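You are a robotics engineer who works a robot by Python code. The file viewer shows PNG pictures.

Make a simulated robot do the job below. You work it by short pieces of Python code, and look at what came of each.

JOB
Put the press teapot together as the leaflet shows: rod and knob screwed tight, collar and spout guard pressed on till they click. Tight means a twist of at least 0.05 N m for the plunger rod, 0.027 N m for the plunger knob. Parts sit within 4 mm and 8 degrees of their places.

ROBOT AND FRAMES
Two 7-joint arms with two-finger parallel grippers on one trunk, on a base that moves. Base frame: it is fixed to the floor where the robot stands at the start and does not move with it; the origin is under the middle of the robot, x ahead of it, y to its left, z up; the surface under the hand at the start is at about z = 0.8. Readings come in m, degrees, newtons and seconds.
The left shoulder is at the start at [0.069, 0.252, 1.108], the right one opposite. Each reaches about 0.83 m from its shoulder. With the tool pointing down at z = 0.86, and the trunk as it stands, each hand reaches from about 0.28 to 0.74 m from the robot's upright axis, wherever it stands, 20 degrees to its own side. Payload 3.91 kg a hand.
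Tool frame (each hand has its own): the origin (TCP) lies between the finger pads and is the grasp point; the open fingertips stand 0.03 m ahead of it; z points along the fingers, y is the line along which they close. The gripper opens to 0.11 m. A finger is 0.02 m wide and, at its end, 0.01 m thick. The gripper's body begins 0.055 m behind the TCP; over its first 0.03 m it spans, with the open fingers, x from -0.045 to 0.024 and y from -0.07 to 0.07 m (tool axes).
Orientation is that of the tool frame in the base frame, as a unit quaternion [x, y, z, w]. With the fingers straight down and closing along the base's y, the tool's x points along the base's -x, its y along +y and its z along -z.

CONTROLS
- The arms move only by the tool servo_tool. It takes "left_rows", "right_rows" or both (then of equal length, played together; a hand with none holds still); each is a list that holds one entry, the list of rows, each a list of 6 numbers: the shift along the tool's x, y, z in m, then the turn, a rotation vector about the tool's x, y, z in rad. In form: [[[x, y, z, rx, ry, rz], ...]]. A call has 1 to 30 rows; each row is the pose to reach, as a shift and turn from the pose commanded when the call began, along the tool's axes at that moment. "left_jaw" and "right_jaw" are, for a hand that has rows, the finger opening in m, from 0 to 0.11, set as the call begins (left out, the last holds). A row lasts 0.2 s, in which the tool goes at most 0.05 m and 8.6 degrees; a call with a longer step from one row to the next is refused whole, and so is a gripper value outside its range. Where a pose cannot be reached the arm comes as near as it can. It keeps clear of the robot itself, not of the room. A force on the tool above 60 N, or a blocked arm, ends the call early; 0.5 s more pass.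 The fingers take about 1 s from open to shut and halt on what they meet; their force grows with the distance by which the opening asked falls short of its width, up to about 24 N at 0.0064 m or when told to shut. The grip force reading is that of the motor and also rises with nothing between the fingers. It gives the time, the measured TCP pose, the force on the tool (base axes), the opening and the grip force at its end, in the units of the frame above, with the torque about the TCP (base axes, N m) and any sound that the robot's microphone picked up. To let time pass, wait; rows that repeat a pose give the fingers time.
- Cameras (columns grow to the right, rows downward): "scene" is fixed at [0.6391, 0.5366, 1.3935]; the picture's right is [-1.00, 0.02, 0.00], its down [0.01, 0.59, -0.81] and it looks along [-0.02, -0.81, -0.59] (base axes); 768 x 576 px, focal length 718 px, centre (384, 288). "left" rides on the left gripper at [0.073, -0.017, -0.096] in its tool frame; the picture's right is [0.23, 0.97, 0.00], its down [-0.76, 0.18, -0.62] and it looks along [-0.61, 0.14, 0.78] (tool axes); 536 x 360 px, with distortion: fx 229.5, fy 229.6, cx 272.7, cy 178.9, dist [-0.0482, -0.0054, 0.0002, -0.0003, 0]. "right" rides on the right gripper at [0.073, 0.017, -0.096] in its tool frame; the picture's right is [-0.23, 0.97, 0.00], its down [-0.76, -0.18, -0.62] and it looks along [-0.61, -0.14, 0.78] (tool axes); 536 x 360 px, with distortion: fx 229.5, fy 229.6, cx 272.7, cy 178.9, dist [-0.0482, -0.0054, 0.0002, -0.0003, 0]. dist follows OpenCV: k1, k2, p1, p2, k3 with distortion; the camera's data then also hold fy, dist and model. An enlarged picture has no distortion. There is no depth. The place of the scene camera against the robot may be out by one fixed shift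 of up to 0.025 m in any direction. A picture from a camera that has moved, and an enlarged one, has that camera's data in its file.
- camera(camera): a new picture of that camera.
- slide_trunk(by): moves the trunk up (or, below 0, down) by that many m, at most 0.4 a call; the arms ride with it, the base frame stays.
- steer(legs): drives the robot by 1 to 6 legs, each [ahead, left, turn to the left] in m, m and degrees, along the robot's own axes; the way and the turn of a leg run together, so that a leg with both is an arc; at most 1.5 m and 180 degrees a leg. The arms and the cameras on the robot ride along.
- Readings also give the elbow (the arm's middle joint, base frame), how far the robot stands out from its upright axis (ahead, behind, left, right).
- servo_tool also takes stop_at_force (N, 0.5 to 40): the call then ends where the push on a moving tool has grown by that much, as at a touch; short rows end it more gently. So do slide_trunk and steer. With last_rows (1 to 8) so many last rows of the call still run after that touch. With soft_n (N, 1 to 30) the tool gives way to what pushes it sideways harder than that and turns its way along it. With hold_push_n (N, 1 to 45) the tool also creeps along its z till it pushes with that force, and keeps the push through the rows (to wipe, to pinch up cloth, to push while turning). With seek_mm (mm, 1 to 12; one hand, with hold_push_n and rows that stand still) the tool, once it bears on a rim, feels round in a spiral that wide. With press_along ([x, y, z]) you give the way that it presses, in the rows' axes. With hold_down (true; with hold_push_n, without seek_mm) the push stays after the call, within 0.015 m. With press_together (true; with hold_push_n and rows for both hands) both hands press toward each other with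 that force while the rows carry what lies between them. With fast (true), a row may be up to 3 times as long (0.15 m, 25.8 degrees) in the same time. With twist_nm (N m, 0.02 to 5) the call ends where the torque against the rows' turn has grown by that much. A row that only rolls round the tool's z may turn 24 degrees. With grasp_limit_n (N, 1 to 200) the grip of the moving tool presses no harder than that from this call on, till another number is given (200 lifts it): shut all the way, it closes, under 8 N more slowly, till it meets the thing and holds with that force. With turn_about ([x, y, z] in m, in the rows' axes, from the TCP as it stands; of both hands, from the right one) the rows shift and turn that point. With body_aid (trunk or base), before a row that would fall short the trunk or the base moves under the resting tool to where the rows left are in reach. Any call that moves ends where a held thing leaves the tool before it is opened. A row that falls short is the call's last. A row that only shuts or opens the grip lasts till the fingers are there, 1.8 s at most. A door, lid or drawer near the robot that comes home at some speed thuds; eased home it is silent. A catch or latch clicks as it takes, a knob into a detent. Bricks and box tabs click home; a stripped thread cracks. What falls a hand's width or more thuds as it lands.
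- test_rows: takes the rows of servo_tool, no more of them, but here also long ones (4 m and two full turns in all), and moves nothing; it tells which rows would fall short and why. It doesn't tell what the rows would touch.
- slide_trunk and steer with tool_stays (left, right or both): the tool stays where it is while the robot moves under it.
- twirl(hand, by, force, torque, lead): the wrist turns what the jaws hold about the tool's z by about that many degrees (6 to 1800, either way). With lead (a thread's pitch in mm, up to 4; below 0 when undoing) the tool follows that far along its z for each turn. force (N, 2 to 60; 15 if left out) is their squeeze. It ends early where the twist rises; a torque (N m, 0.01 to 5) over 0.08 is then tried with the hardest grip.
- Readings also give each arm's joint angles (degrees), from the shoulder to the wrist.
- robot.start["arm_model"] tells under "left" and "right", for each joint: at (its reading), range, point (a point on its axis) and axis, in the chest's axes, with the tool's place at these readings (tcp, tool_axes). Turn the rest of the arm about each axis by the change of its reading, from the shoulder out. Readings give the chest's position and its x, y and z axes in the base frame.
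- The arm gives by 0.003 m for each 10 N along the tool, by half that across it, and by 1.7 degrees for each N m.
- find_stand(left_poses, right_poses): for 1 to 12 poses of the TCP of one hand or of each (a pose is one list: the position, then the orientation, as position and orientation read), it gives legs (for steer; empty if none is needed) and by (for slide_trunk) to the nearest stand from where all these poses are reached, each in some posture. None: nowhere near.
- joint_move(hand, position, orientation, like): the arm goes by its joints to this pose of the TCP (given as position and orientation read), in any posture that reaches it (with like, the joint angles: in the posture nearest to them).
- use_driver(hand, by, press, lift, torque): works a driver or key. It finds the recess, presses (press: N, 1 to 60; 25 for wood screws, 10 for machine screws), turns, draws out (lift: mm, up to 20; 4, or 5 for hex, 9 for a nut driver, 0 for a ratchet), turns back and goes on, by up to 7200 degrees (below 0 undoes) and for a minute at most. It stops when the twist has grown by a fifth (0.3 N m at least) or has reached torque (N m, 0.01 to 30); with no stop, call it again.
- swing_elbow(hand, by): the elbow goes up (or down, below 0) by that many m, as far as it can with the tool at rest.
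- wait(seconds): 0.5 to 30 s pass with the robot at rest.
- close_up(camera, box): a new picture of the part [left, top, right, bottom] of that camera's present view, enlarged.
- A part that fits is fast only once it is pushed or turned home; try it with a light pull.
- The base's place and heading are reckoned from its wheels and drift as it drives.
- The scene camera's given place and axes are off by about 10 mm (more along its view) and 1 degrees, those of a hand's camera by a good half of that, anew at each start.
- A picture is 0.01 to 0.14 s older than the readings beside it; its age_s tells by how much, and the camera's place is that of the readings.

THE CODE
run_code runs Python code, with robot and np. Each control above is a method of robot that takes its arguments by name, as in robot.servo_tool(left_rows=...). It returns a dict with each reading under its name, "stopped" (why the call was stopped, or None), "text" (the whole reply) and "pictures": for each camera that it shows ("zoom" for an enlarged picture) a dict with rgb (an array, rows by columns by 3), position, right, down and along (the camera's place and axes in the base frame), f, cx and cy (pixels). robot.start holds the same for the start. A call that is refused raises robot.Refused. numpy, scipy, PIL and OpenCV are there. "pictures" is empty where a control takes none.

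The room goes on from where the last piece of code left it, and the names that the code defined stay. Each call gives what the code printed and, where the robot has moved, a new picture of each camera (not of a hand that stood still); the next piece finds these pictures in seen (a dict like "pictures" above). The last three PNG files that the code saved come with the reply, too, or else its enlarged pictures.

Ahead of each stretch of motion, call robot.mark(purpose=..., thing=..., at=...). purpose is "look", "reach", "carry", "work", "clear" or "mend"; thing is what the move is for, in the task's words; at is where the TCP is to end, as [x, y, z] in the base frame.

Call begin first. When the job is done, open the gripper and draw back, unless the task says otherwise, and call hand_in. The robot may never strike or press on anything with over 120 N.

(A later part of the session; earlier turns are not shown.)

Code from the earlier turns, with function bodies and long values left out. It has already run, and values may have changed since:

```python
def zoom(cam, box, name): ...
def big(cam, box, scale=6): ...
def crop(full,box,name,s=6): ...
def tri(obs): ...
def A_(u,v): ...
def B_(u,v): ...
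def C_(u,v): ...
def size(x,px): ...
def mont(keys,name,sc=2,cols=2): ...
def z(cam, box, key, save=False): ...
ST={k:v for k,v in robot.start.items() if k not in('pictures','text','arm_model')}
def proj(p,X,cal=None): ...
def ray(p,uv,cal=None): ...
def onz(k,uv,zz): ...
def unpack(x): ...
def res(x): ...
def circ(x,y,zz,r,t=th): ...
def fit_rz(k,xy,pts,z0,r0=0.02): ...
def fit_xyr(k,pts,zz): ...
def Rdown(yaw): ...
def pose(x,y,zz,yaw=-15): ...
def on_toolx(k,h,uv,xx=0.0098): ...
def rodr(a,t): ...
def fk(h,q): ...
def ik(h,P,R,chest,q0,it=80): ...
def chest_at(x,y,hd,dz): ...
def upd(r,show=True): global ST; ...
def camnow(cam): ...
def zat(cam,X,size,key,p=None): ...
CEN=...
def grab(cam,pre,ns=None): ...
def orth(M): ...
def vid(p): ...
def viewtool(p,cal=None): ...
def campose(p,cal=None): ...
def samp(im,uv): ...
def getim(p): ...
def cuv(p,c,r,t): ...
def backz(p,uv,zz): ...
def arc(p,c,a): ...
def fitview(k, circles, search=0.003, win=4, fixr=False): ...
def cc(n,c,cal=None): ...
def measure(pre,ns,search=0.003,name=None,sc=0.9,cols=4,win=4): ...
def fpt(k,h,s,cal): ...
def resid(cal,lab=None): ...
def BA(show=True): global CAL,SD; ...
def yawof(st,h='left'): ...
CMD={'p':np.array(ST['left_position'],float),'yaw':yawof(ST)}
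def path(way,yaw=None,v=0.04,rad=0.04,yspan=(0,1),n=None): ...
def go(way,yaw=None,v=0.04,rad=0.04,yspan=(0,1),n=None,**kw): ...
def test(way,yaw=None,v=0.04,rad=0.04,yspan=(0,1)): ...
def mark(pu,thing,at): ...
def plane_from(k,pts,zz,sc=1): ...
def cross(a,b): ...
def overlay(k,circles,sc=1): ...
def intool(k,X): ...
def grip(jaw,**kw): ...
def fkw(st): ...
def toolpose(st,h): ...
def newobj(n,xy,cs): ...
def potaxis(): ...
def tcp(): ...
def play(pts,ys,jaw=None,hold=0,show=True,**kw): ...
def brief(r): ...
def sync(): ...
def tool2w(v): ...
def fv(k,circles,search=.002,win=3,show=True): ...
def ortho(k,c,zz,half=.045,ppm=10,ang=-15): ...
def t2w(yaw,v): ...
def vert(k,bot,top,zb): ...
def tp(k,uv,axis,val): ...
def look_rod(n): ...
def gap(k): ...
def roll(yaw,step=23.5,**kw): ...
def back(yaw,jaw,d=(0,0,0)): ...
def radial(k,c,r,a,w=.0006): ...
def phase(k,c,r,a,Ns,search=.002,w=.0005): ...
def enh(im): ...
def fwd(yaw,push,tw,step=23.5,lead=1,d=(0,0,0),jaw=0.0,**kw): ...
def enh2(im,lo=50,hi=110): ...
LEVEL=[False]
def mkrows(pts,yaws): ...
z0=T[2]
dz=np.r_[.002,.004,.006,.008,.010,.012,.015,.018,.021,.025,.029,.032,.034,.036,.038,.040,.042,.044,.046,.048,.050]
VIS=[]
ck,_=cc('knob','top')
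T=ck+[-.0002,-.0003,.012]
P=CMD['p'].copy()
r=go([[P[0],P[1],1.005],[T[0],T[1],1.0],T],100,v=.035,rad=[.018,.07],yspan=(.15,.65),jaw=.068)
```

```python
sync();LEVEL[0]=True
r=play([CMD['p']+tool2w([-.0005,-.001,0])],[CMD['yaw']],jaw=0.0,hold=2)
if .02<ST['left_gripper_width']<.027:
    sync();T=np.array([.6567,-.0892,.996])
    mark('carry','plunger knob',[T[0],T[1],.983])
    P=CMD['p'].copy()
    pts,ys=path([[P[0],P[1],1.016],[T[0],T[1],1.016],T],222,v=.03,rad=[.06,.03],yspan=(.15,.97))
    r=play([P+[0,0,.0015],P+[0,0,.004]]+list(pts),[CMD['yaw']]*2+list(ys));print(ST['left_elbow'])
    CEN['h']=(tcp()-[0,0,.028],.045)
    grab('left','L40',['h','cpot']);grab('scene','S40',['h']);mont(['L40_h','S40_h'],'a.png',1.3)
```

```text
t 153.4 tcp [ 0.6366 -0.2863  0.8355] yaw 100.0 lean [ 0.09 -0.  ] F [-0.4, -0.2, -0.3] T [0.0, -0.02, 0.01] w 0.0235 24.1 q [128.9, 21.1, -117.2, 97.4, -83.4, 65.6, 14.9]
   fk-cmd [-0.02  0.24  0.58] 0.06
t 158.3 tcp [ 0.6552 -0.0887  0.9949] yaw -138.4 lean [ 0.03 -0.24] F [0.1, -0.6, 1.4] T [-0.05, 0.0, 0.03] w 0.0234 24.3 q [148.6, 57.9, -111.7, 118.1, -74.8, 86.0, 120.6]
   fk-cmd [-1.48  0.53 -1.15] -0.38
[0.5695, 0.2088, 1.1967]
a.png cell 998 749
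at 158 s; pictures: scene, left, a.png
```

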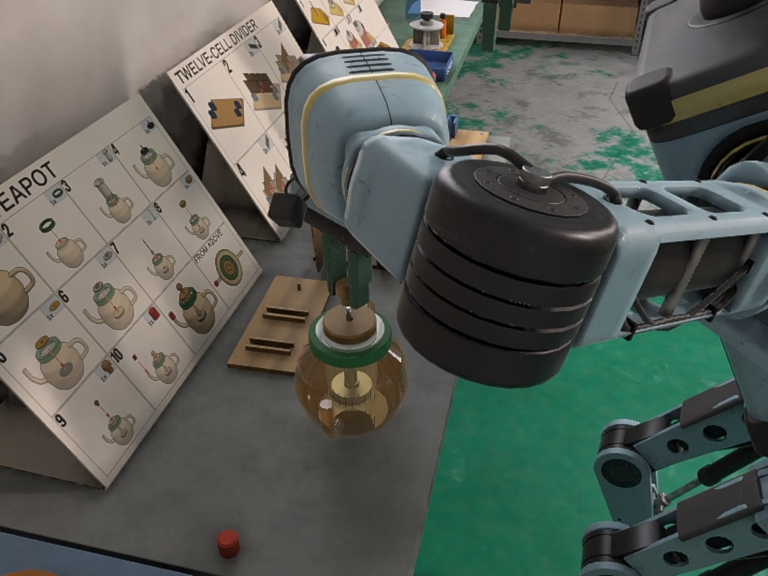

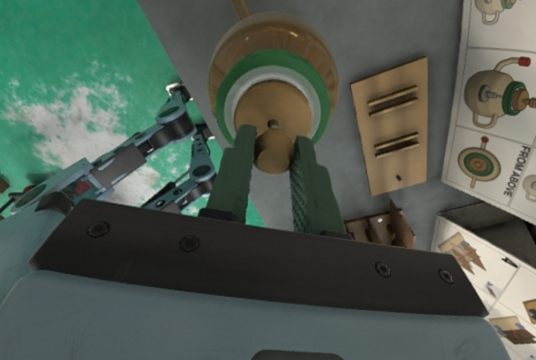

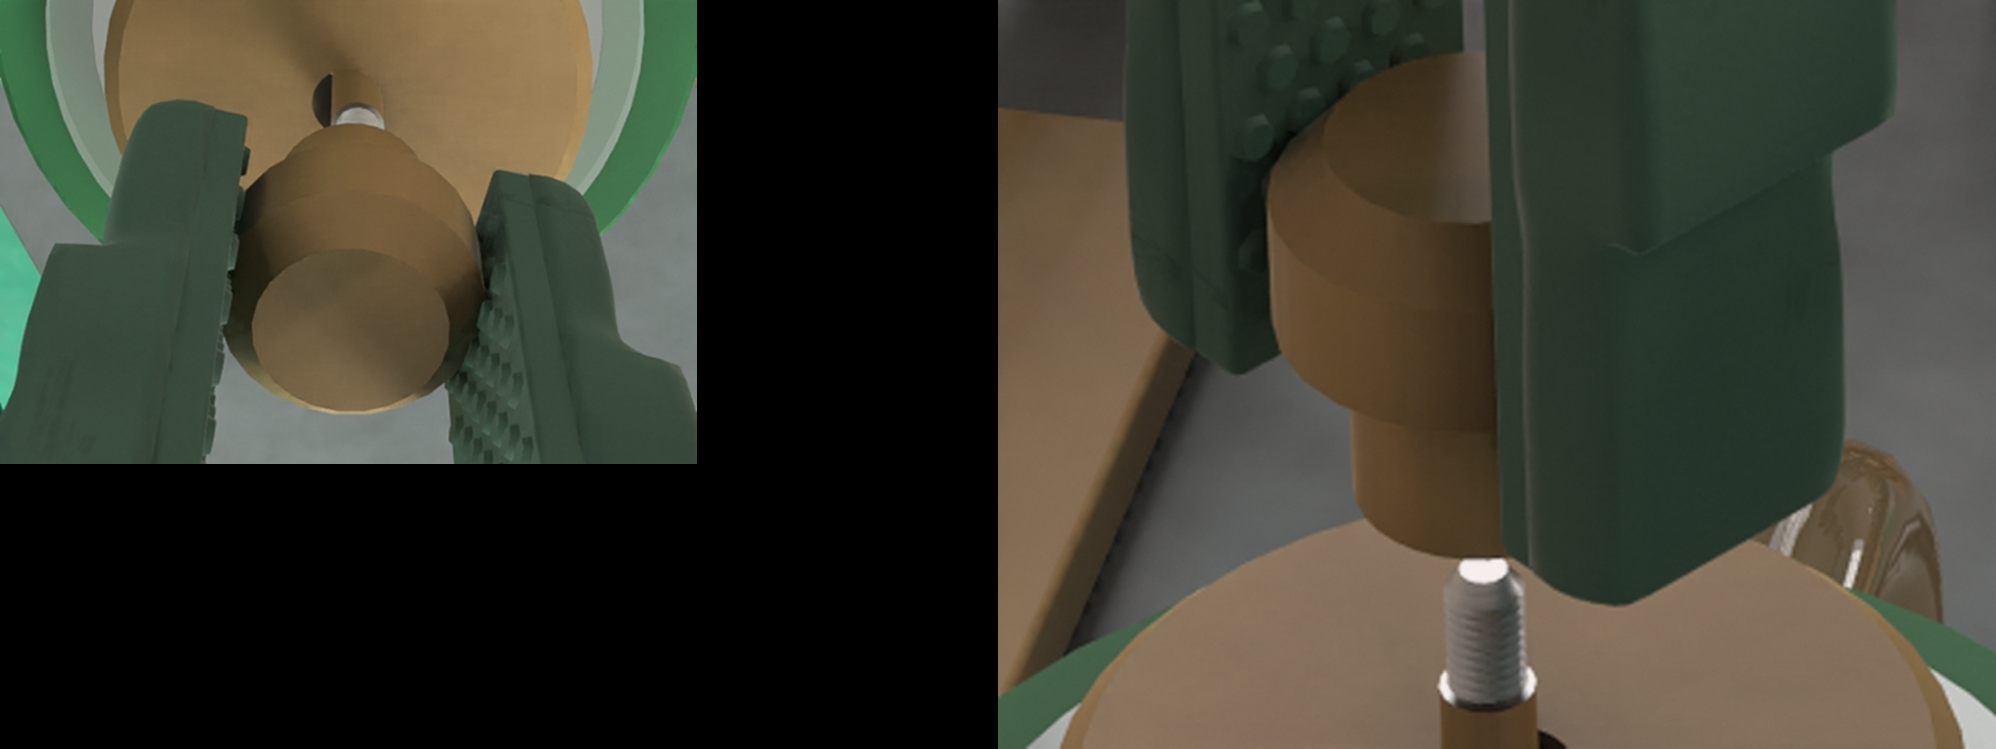

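```python
VIS=[];P=tcp()
fv('L40_h',[(P-[0,0,.0105],.009,None)],.002,3);kb=fv('L40_h',[(P-[0,0,.036],.0075,(-60,60))],.002,3)
ks_=fv('S40_h',[(P-[0,0,.0105],.009,(-175,0)),(P-[0,0,.036],.0075,(-90,5)),(P-[0,0,.015],.0125,(-100,0))],.002,4)
zat('left',[.6567,-.089,.943],.016,'L40_z')
rs=fv('L40_z',[(np.array([.6567,-.089,.943]),.003,(-85,85))],.002,3)
rt=fv('S40_h',[(np.array([.6567,-.089,.943]),.003,(-100,100))],.001,3)
fv('L40_cpot',[(np.array([.6554,-.0887,.9242]),.0369,(-110,110))],.002,2.5)
mont(VIS,'a.png',.8,3)
```

```text
L40_h (array([655.7 , -88.48, 984.35]), 'dia 17.84 q 0.96', array([ 0.51,  0.14, 10.5 ]))
L40_h (array([655.84, -88.36, 958.85]), 'dia 15.85 q 0.97', array([ 0.75,  0.05, 36.  ]))
S40_h (array([655.77, -88.47, 984.35]), 'dia 19.54 q 0.17', '')
S40_h (array([656.65, -88.37, 958.85]), 'dia 15.43 q 0.98', '')
S40_h (array([656.1 , -88.39, 979.85]), 'dia 25.82 q 0.26', '')
L40_z (array([655.82, -89.62, 943.  ]), 'dia 5.99 q 0.51', array([-0.06,  0.92, 51.85]))
S40_h (array([656.69, -88.97, 943.  ]), 'dia 6.08 q 0.93', '')
L40_cpot (array([654.91, -88.03, 924.2 ]), 'dia 73.55 q 0.98', array([ 0.36, -0.94, 70.65]))
a.png cell 614 461
at 158 s; pictures: a.png
```

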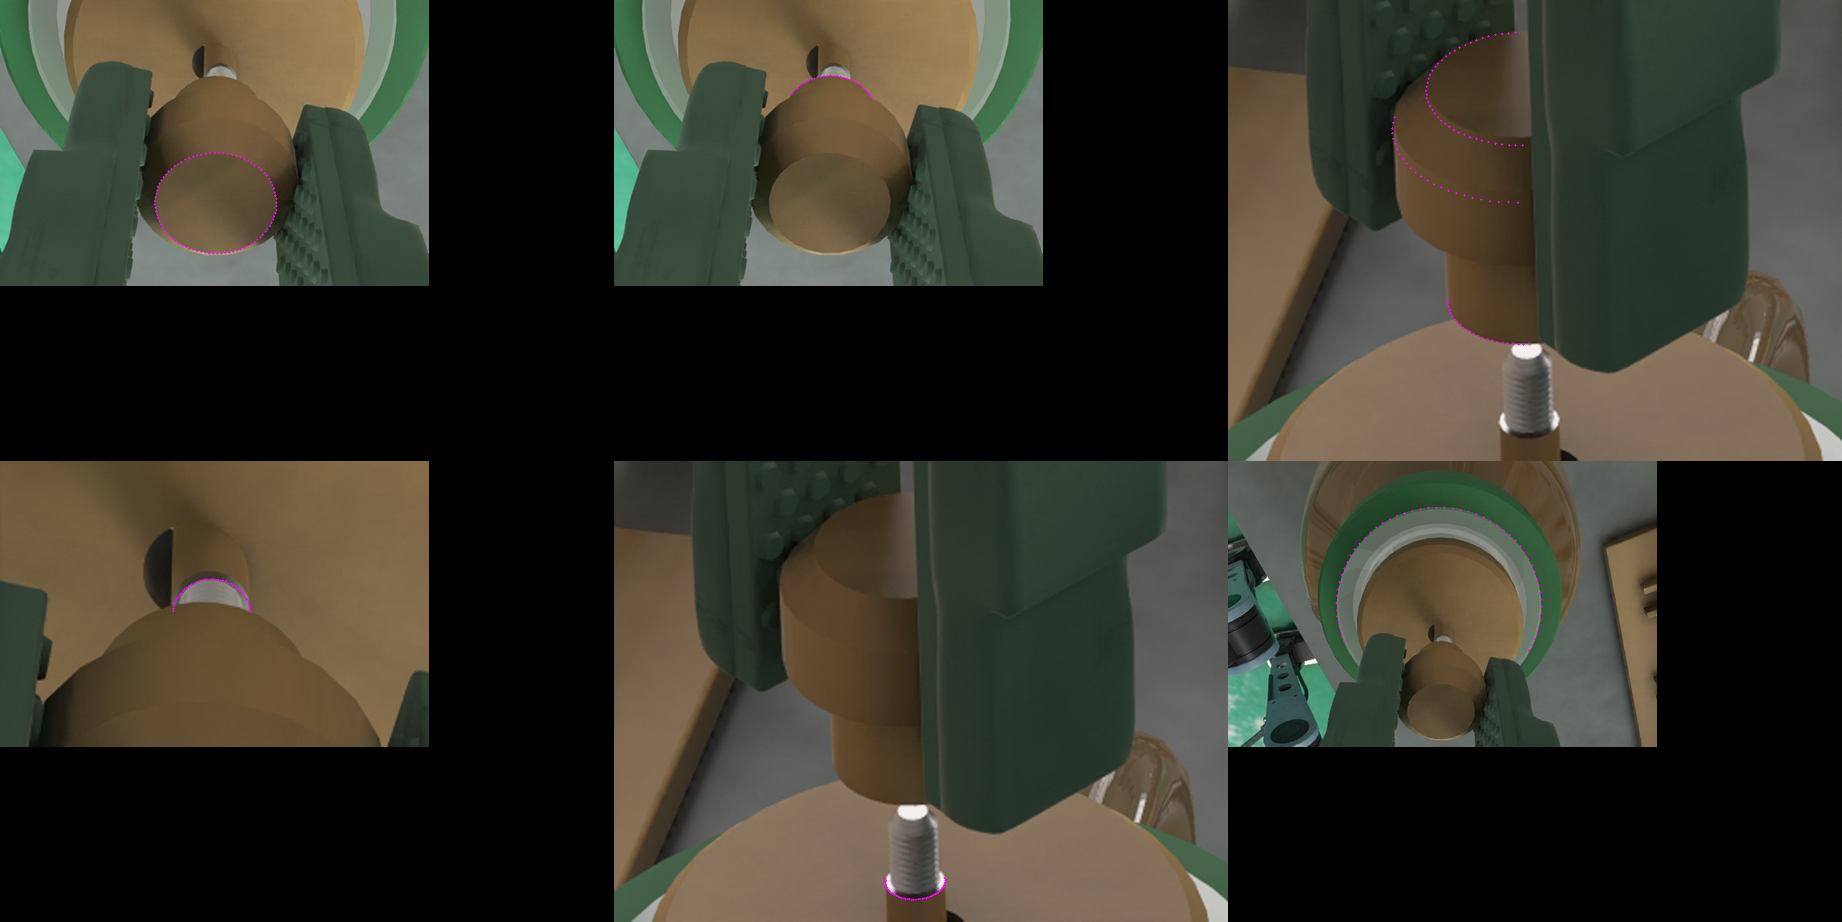

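```python
sync();T=CMD['p']+[.00024,-.0011,0];z0=T[2]
dz=np.arange(.002,.0201,.002)
r=play([[T[0],T[1],z0-q] for q in dz],[CMD['yaw']]*len(dz),stop_at_force=3)
print('descent',z0-tcp()[2])
def look_knob(n):
    zat('left',[.6567,-.089,.958],.045,'L%s_k'%n);zat('scene',[.6567,-.089,.948],.03,'S%s_k'%n);zat('scene',[.6545,-.0885,.856],.028,'S%s_z'%n);mont(['L%s_k'%n,'S%s_k'%n,'S%s_z'%n],'a.png',.85,3)
    print('plate',phase('S%s_z'%n,[.6556,-.0885,.8425],.0229,(-150,150),[32]))
look_knob(41)
```

```text
t 160.7 tcp [ 0.6561 -0.0899  0.9808] yaw -138.5 lean [ 0.07 -0.16] F [0.1, -0.3, 0.4] T [0.0, -0.02, 0.06] w 0.0234 23.9 q [146.9, 57.8, -112.2, 118.4, -76.5, 84.6, 120.9]
   | stopped in row 9 (left hand): the force on the tool changed by as much as was asked; the commanded pose now lies on the row's line, as far along as the tool got
   fk-cmd [0. 0. 0.] 0.0
descent 0.014073036559561825
a.png cell 653 490
plate (array([656.17, -89.82, 842.5 ]), array([ 1.54, 32.  ,  3.75]), np.float64(2.26))
at 161 s; pictures: scene, left, a.png
```

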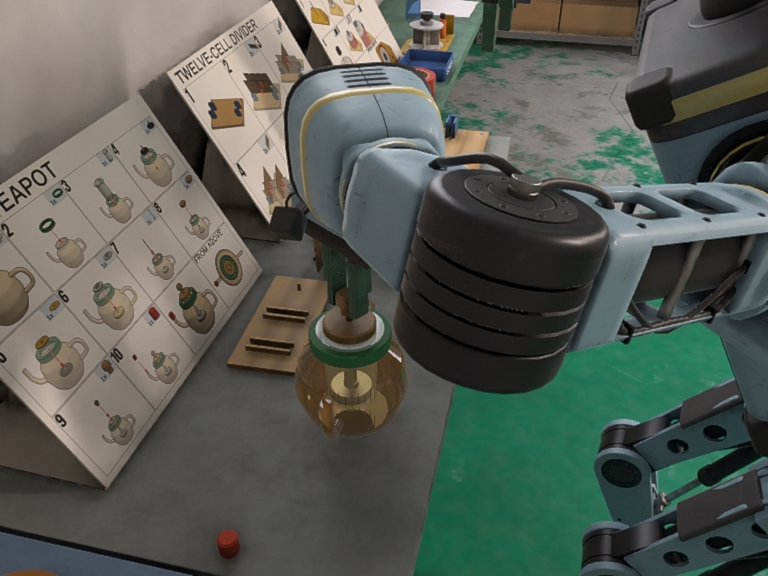

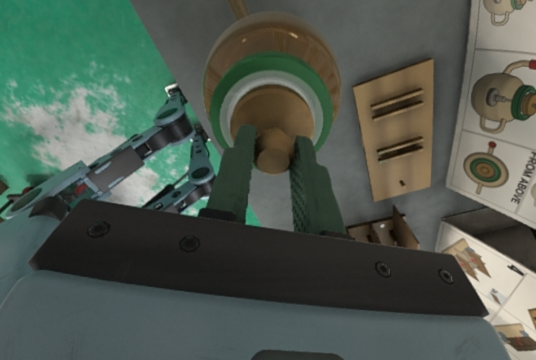

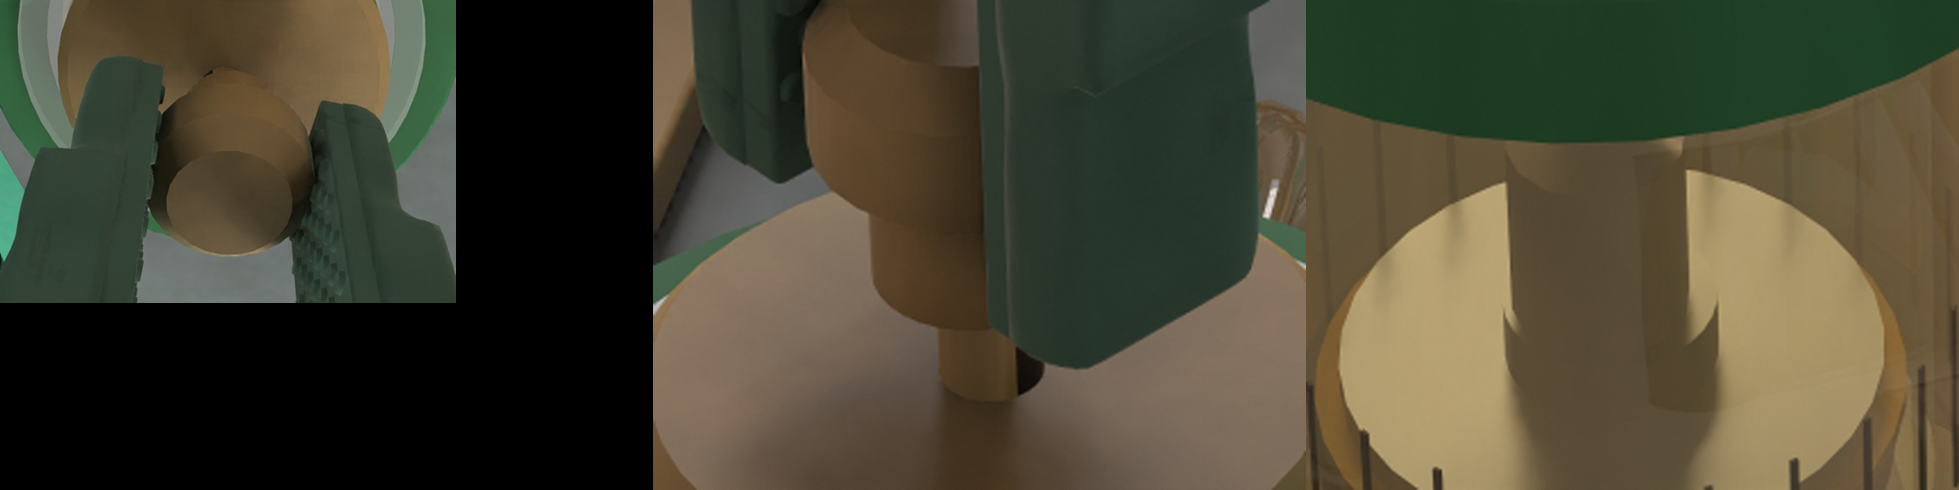

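```python
def knobz(n,a=(-90,5)):
    o,v=fitview('S%s_k'%n,[(np.array([.6566,-.0889,KZ[0]]),.0079,a)],.0012,3);o=o[0];print('knob bottom',o and (np.round(o['c']*1000,2),round(o['r']*2000,2),round(o['q'],2)))
KZ=[.9448];knobz(41)
mark('work','plunger knob',CMD['p']-[0,0,.002])
r=fwd(-22,5,.06,lead=0)
look_knob(42)
if not r['stopped']:
    back(224,.033,np.array([0,0,.0025]));look_knob(43);KZ=[.9443];knobz(43)
    sync();VIS=[];o=fv('L43_k',[(np.array([.6566,-.0889,.9443+.0255]),.009,None)],.002,3)
    d=intool('L43_k',o[0]['c']);print(d)
    r=fwd(-22,5,.06,lead=1,d=tool2w([np.clip(d[0]*.5,-.0007,.0007),np.clip(d[1],-.0015,.0015),0]));look_knob(44)
```

```text
knob bottom (array([656.88, -90.05, 944.8 ]), np.float64(16.2), np.float64(0.9))
t 164.0 tcp [ 0.6567 -0.0899  0.9805] yaw -21.6 lean [-0.04 -0.25] F [-1.0, -0.9, 5.1] T [-0.01, 0.01, 0.01] w 0.0234 24.0 q [127.7, 59.7, -89.0, 118.2, -82.1, 95.1, -120.5]
   fk-cmd [0. 0. 0.] 0.0
a.png cell 653 490
plate (array([656.03, -89.79, 842.5 ]), array([ 1.66, 32.  ,  3.  ]), np.float64(2.26))
t 166.7 tcp [ 0.6571 -0.0899  0.9812] yaw -135.8 lean [ 0.22 -0.12] F [-0.6, 0.8, 0.2] T [-0.01, 0.03, 0.03] w 0.0334 0.1 q [135.3, 59.4, -98.4, 118.4, -80.3, 90.9, 124.9]
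   fk-cmd [ 0.37  0.03 -1.8 ] 0.19
a.png cell 653 490
plate (array([656.04, -89.87, 842.5 ]), array([ 1.5, 32. ,  3. ]), np.float64(2.26))
knob bottom (array([656.87, -90.17, 944.3 ]), np.float64(15.85), np.float64(0.94))
L43_k (array([656.7 , -90.87, 969.8 ]), 'dia 18.05 q 0.96', array([-0.94,  0.37, 11.36]))
[-0.0009  0.0004  0.0114]
t 171.0 tcp [ 0.6572 -0.09    0.9806] yaw -22.1 lean [-0.04 -0.29] F [0.1, 0.6, 3.5] T [0.13, 0.01, -0.02] w 0.0232 23.5 q [119.5, 59.3, -79.5, 118.2, -84.5, 99.2, -120.5]
   fk-cmd [0. 0. 0.] 0.0
a.png cell 653 490
plate (array([655.94, -90.24, 842.5 ]), array([ 1.57, 32.  ,  2.5 ]), np.float64(2.27))
at 171 s; pictures: scene, left, a.png
```

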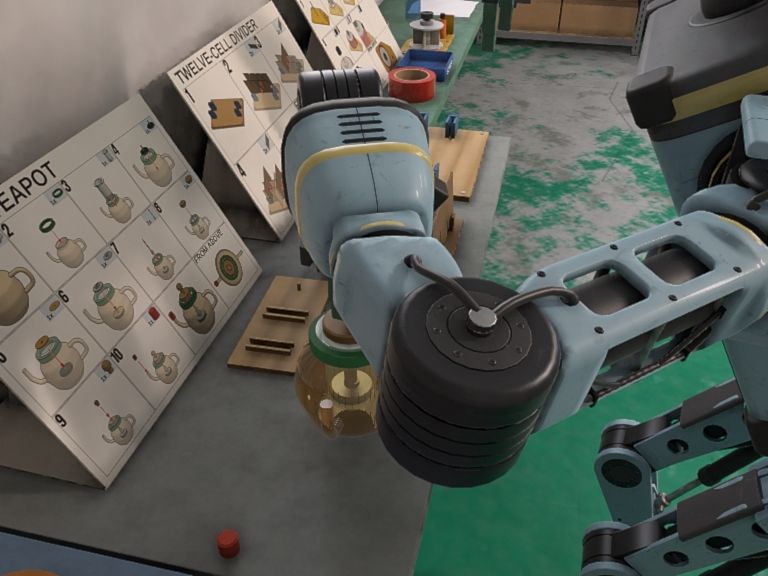

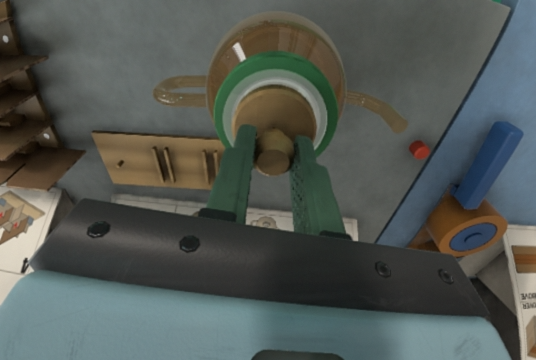

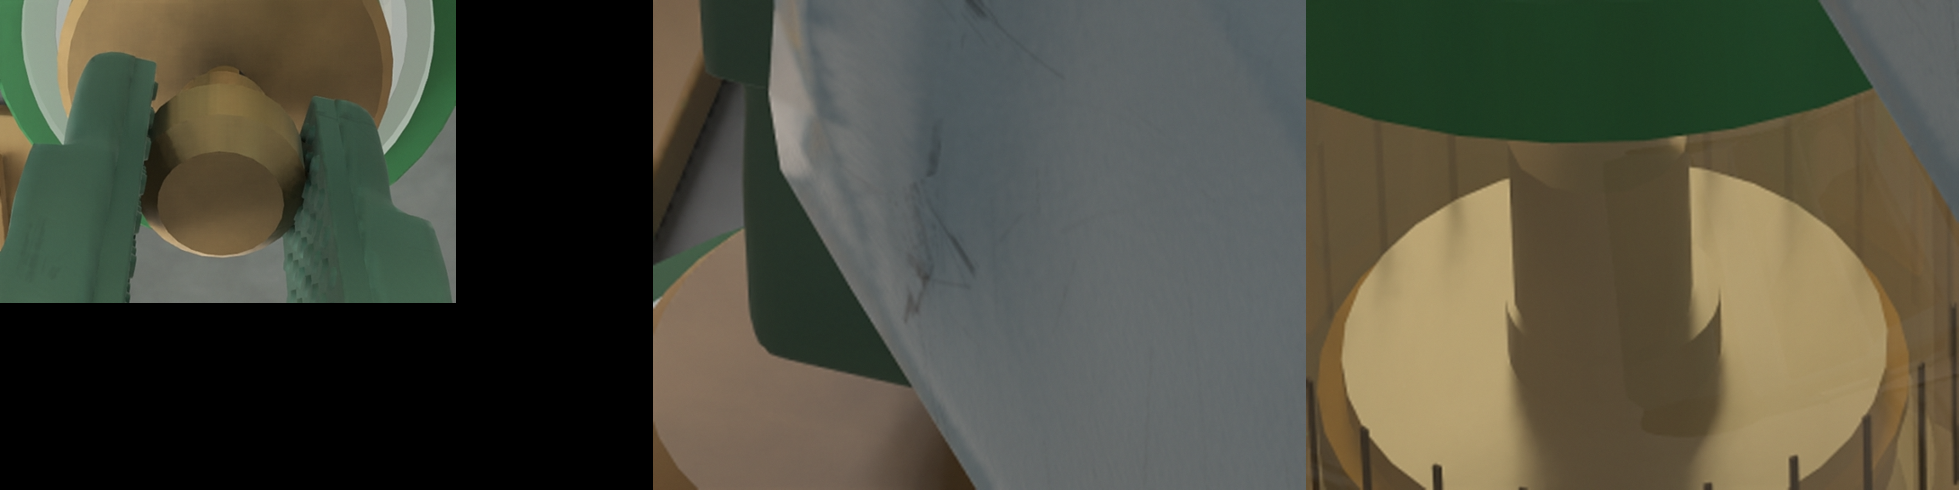

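```python
back(224,.033,np.array([-.0008,.0006,.002]));look_knob(45);KZ=[.9438];knobz(45)
sync();VIS=[];o=fv('L45_k',[(np.array([.6566,-.090,.9438+.0255]),.009,None)],.002,3)
r=fwd(-22,5,.06,step=13,lead=1);look_knob(46)
```

```text
t 173.7 tcp [ 0.6561 -0.0915  0.9784] yaw -136.1 lean [ 0.1 -0.1] F [0.9, 0.0, -0.2] T [-0.03, -0.01, 0.0] w 0.0328 0.1 q [124.9, 59.6, -85.8, 118.7, -83.1, 96.5, 125.7]
   fk-cmd [-0.29 -2.11 -4.17] -0.13
a.png cell 653 490
plate (array([655.94, -90.27, 842.5 ]), array([ 1.41, 32.  ,  2.5 ]), np.float64(2.19))
knob bottom (array([656.73, -90.56, 943.8 ]), np.float64(15.93), np.float64(0.96))
L45_k (array([657.35, -91.69, 969.3 ]), 'dia 17.83 q 0.95', array([0.82, 0.98, 9.09]))
t 179.0 tcp [ 0.6568 -0.0916  0.9782] yaw -21.9 lean [ 0.04 -0.24] F [1.2, -0.4, 5.2] T [0.02, -0.02, -0.01] w 0.0232 24.4 q [112.8, 58.4, -71.2, 118.5, -86.5, 103.1, -119.7]
   fk-cmd [0. 0. 0.] 0.0
a.png cell 653 490
plate (array([655.38, -90.61, 842.5 ]), array([ 2.58, 32.  ,  2.  ]), np.float64(2.98))
at 179 s; pictures: scene, a.png
```

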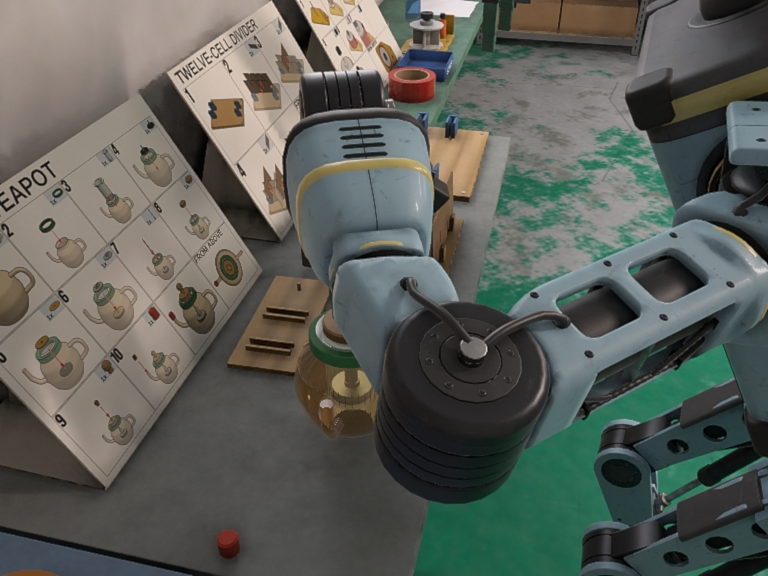

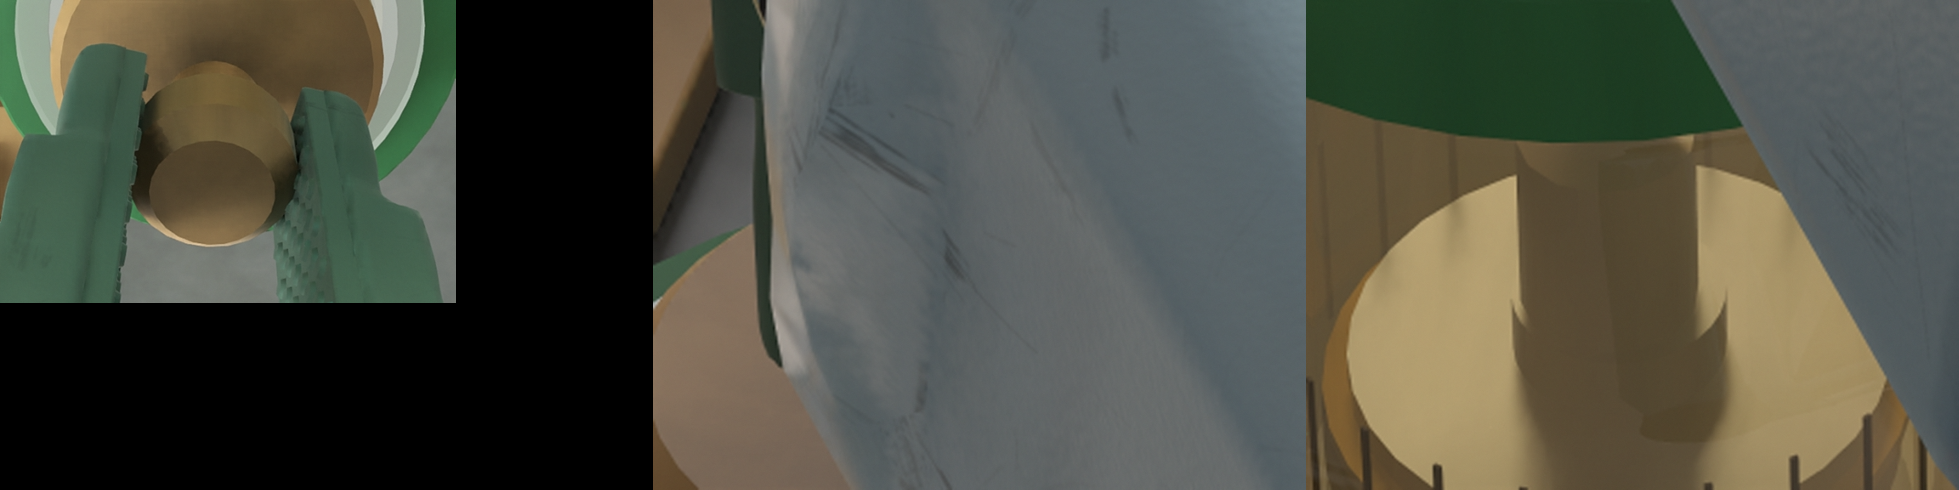

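```python
back(215,.033,np.array([0,.0014,.003]));look_knob(47);KZ=[.9433];knobz(47)
sync();VIS=[];o=fv('L47_k',[(np.array([.6566,-.091,.9433+.0255]),.009,None)],.002,3)
r=fwd(-15,6,.06,step=9,lead=2);look_knob(48)
```

```text
t 181.8 tcp [ 0.6563 -0.0896  0.9788] yaw -144.9 lean [ 0.16 -0.15] F [-1.0, -0.1, -0.8] T [-0.01, -0.01, -0.01] w 0.033 0.1 q [116.2, 59.2, -75.2, 118.8, -85.5, 101.3, 117.2]
   fk-cmd [-0.52  0.54 -2.36] 0.13
a.png cell 653 490
plate (array([655.53, -90.35, 842.5 ]), array([ 1.39, 32.  ,  2.  ]), np.float64(2.21))
knob bottom (array([657.5 , -90.08, 943.3 ]), np.float64(16.48), np.float64(0.31))
L47_k (array([657.18, -91.54, 968.8 ]), 'dia 17.88 q 0.95', array([-0.38,  2.05, 10.02]))
t 188.5 tcp [ 0.6565 -0.0907  0.9773] yaw -15.1 lean [ 0.16 -0.09] F [-0.4, 0.1, 3.4] T [-0.03, 0.04, -0.01] w 0.0234 24.5 q [107.8, 57.5, -65.2, 118.7, -88.2, 106.1, -112.8]
   fk-cmd [0. 0. 0.] 0.0
a.png cell 653 490
plate (array([655.31, -89.73, 842.5 ]), array([ 2.56, 32.  ,  1.75]), np.float64(3.01))
at 188 s; pictures: scene, left, a.png
```

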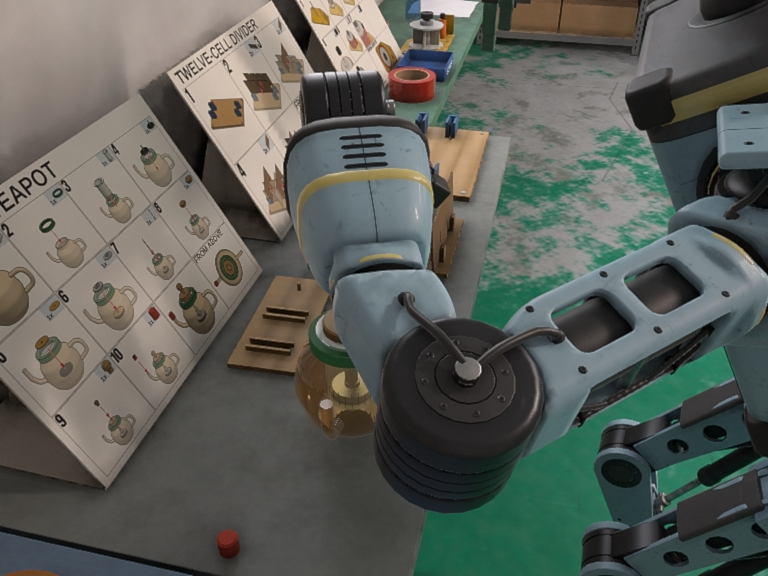

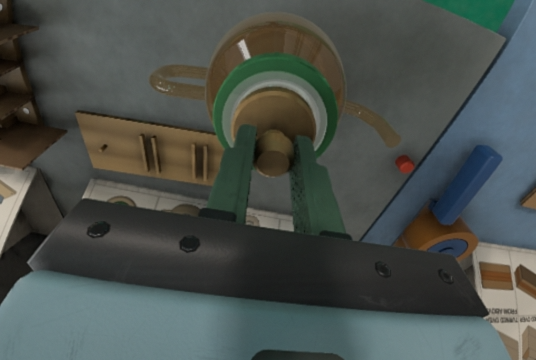

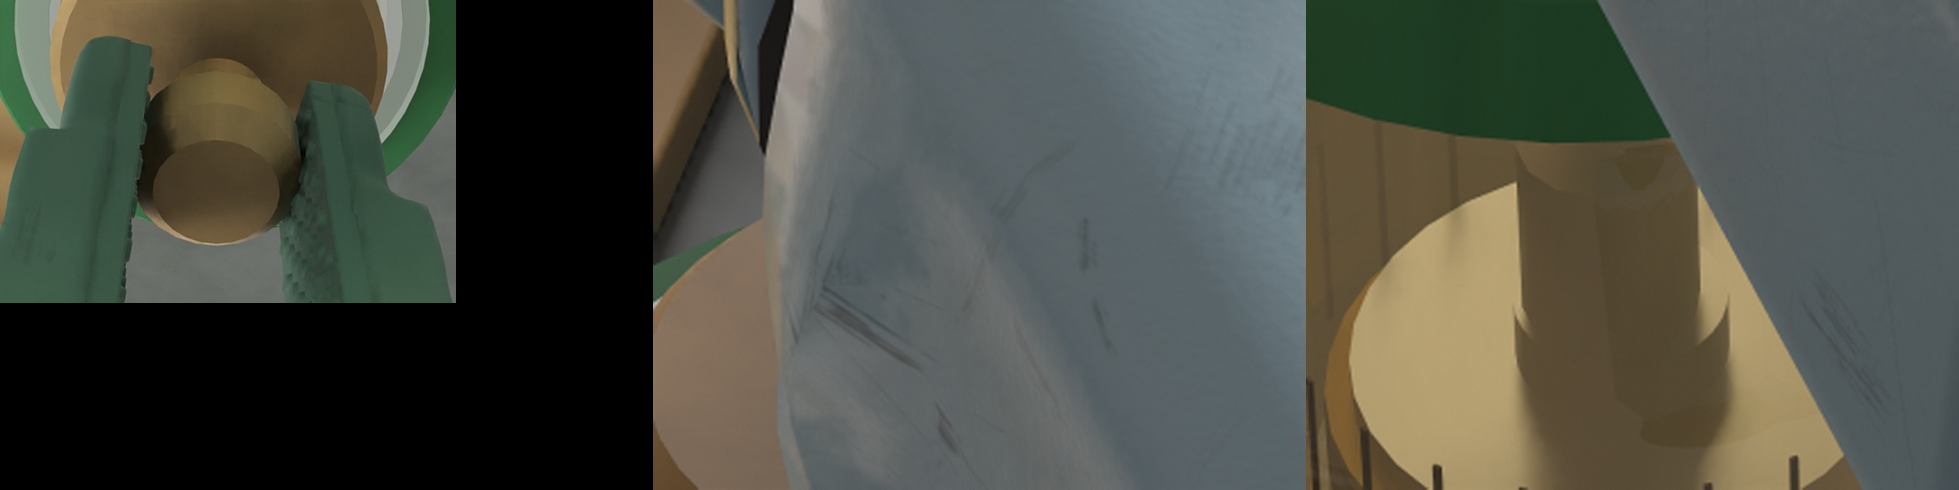

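```python
back(215,.033,np.array([0,.0005,.003]));look_knob(49)
sync();VIS=[];o=fv('L49_k',[(np.array([.6566,-.091,.9428+.0255]),.009,None)],.002,3)
r=fwd(-15,8,.06,step=9,lead=2);look_knob(50)
```

```text
t 191.1 tcp [ 0.6568 -0.0896  0.9782] yaw -144.5 lean [ 0.07 -0.27] F [1.4, 0.0, 0.1] T [-0.02, 0.01, 0.0] w 0.0332 0.1 q [113.7, 58.9, -72.3, 118.7, -86.2, 102.5, 117.5]
   fk-cmd [ 0.31  0.61 -2.1 ] 0.49
a.png cell 653 490
plate (array([655.31, -89.81, 842.5 ]), array([ 2.12, 32.  ,  1.5 ]), np.float64(2.8))
L49_k (array([657.06, -90.79, 968.3 ]), 'dia 17.82 q 0.93', array([-0.5 ,  1.06,  9.89]))
t 196.3 tcp [ 0.657  -0.09    0.9778] yaw 87.7 lean [ 0.01 -0.2 ] F [-0.4, 0.4, 0.9] T [-0.01, 0.0, 0.01] w 0.0234 23.9 q [109.1, 57.9, -66.7, 118.6, -87.6, 105.3, -10.1]
   | stopped in row 17 (left hand): the torque grew by the amount asked; the commanded pose is now the measured one
   fk-cmd [0. 0. 0.] 0.0
a.png cell 653 490
plate (array([655.29, -88.42, 842.5 ]), array([ 2.88, 32.  ,  8.75]), np.float64(3.13))
at 196 s; pictures: scene, left, a.png
```

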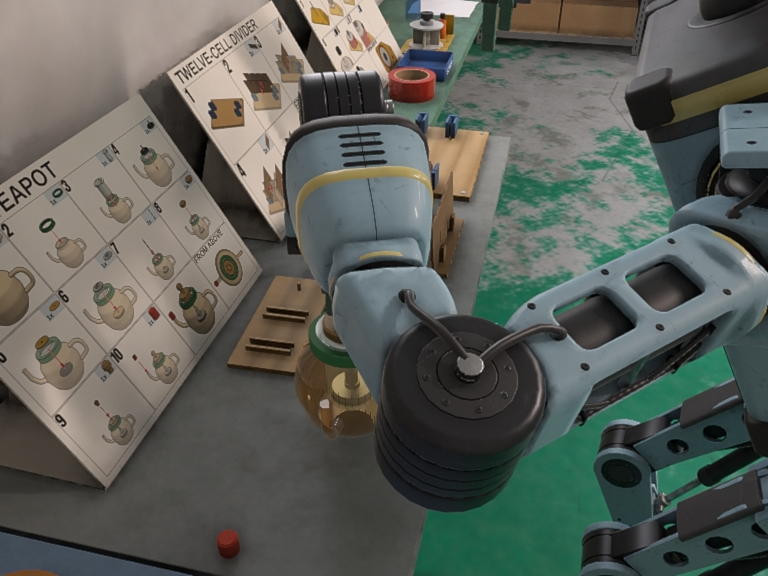

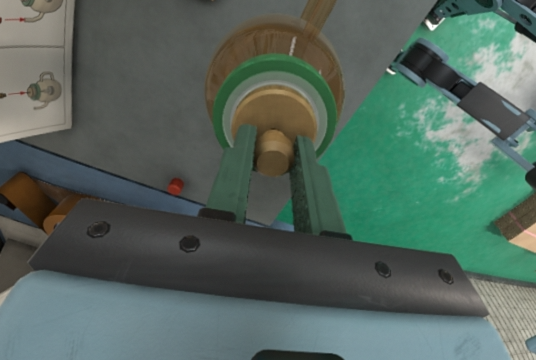

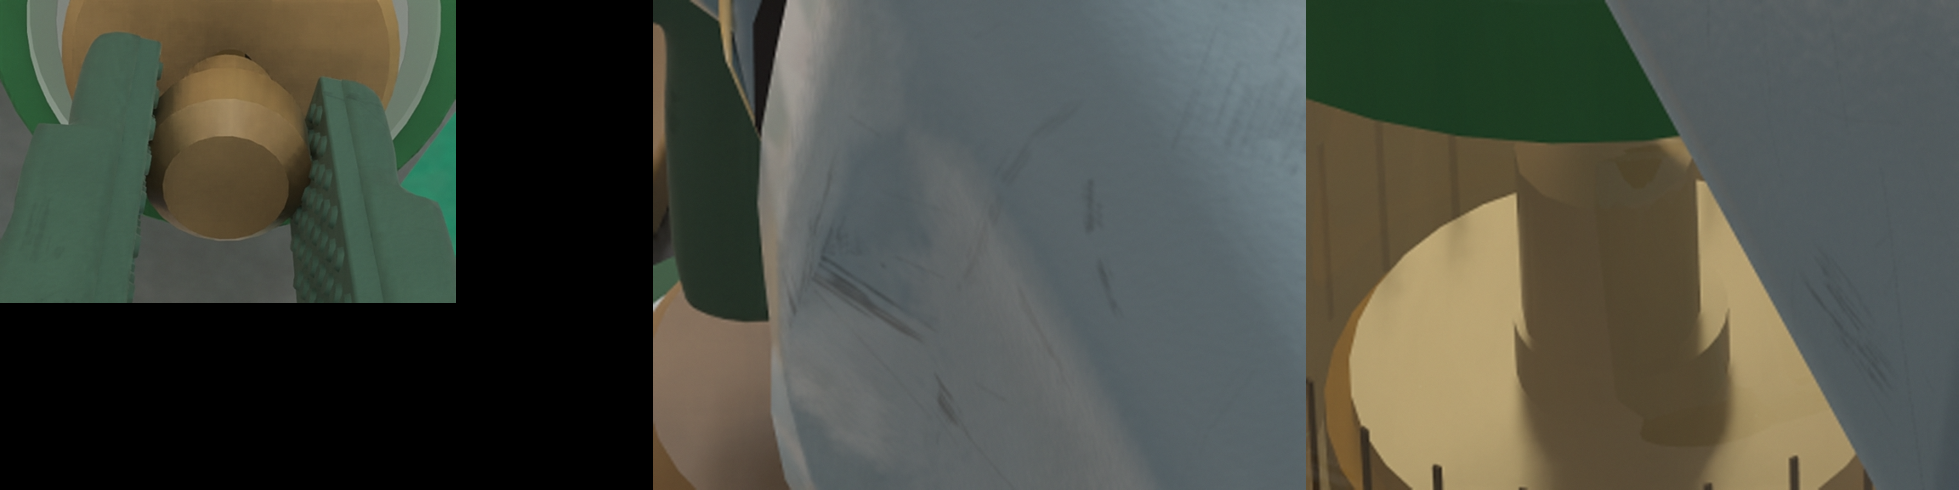

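```python
sync();P=CMD['p'].copy()
mark('clear','plunger knob',P+[0,0,.03])
r=grip(.038,show=False)
cr,_=cc('red','top');T=cr+[.0005,-.0008,.018]
mark('reach','spout guard',T)
r=go([[P[0],P[1],1.02],[T[0],T[1],1.0],T],75,v=.035,rad=[.016,.09],yspan=(.15,.7))
print(ST['left_elbow'])
grab('left','L51',['red','spout']);VIS=[];o=fv('L51_red',[(cr,.008,None)],.003,3)
grab('scene','S51',['spout']);mont(VIS+['S51_spout'],'a.png',1.2)
```

```text
t 200.0 tcp [0.7758 0.0912 0.8353] yaw 74.9 lean [ 0.12 -0.35] F [0.1, 0.4, 0.6] T [-0.03, 0.0, 0.0] w 0.0384 0.1 q [98.2, 73.4, -78.0, 92.7, -96.1, 81.9, -63.8]
   fk-cmd [-0.04  0.26 -0.91] -0.1
[0.53, 0.2706, 1.0705]
L51_red (array([776.9 ,  92.16, 818.17]), 'dia 15.85 q 0.96', array([-1.3 , -0.73, 17.09]))
a.png cell 922 691
at 200 s; pictures: scene, left, a.png
```

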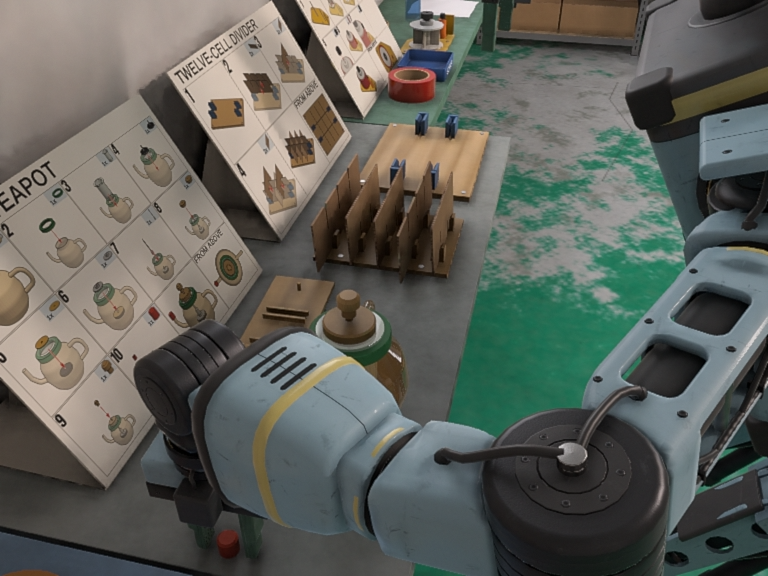

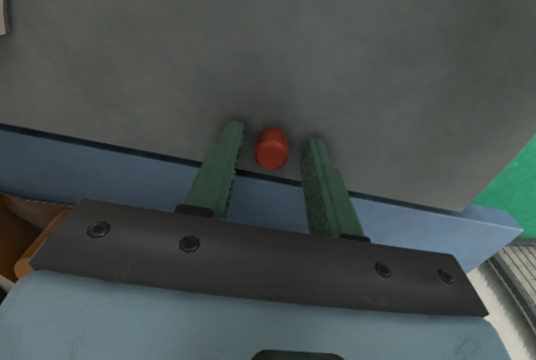

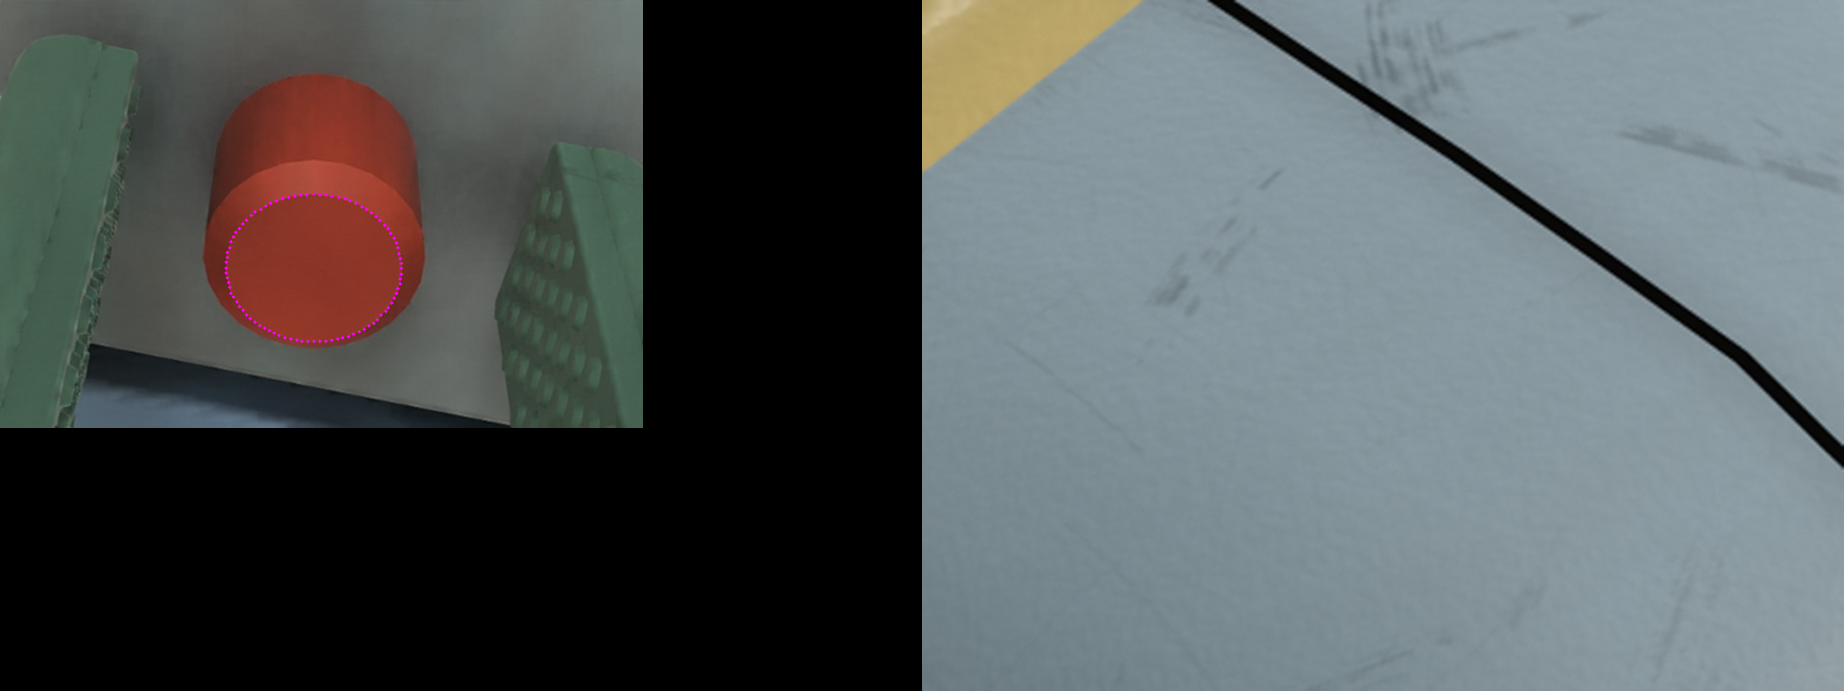

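```python
sync();LEVEL[0]=True
r=play([CMD['p']+tool2w([-.0016,-.0007,0])],[CMD['yaw']],jaw=0.0,hold=1)
if .016<ST['left_gripper_width']<.023:
    sync();csp,_=cc('spout','top');print(csp);T=csp+[-.0003,.0003,.037+.012]
    mark('carry','spout guard',[T[0],T[1],.944])
    P=CMD['p'].copy()
    pts,ys=path([[P[0],P[1],.972],[T[0],T[1],.972],T],60,v=.028,rad=[.06,.03],yspan=(.2,.9))
    r=play([P+[0,0,.0015],P+[0,0,.004]]+list(pts),[CMD['yaw']]*2+list(ys));print(ST['left_elbow'])
    CEN['h']=(tcp()-[0,0,.04],.05)
    grab('left','L52',['h','cpot']);grab('scene','S52',['h']);mont(['L52_h','S52_h'],'a.png',1.3)
```

```text
t 200.5 tcp [0.7766 0.0911 0.8348] yaw 74.8 lean [0.05 0.18] F [0.0, -0.3, 0.2] T [0.02, 0.03, 0.0] w 0.02 24.0 q [98.3, 73.1, -78.1, 92.5, -96.5, 82.3, -63.7]
   fk-cmd [-0.33 -1.45 -0.43] -0.05
[0.6793 0.0075 0.9067]
t 203.8 tcp [0.6789 0.0089 0.9547] yaw 59.9 lean [-0.2   0.16] F [0.1, 0.4, -0.2] T [0.0, 0.02, 0.0] w 0.0193 23.5 q [108.2, 74.2, -71.2, 118.2, -88.5, 99.0, -54.2]
   fk-cmd [-0.18  1.04 -1.04] -0.07
[0.5282, 0.2734, 1.0979]
a.png cell 998 749
at 204 s; pictures: scene, left, a.png
```

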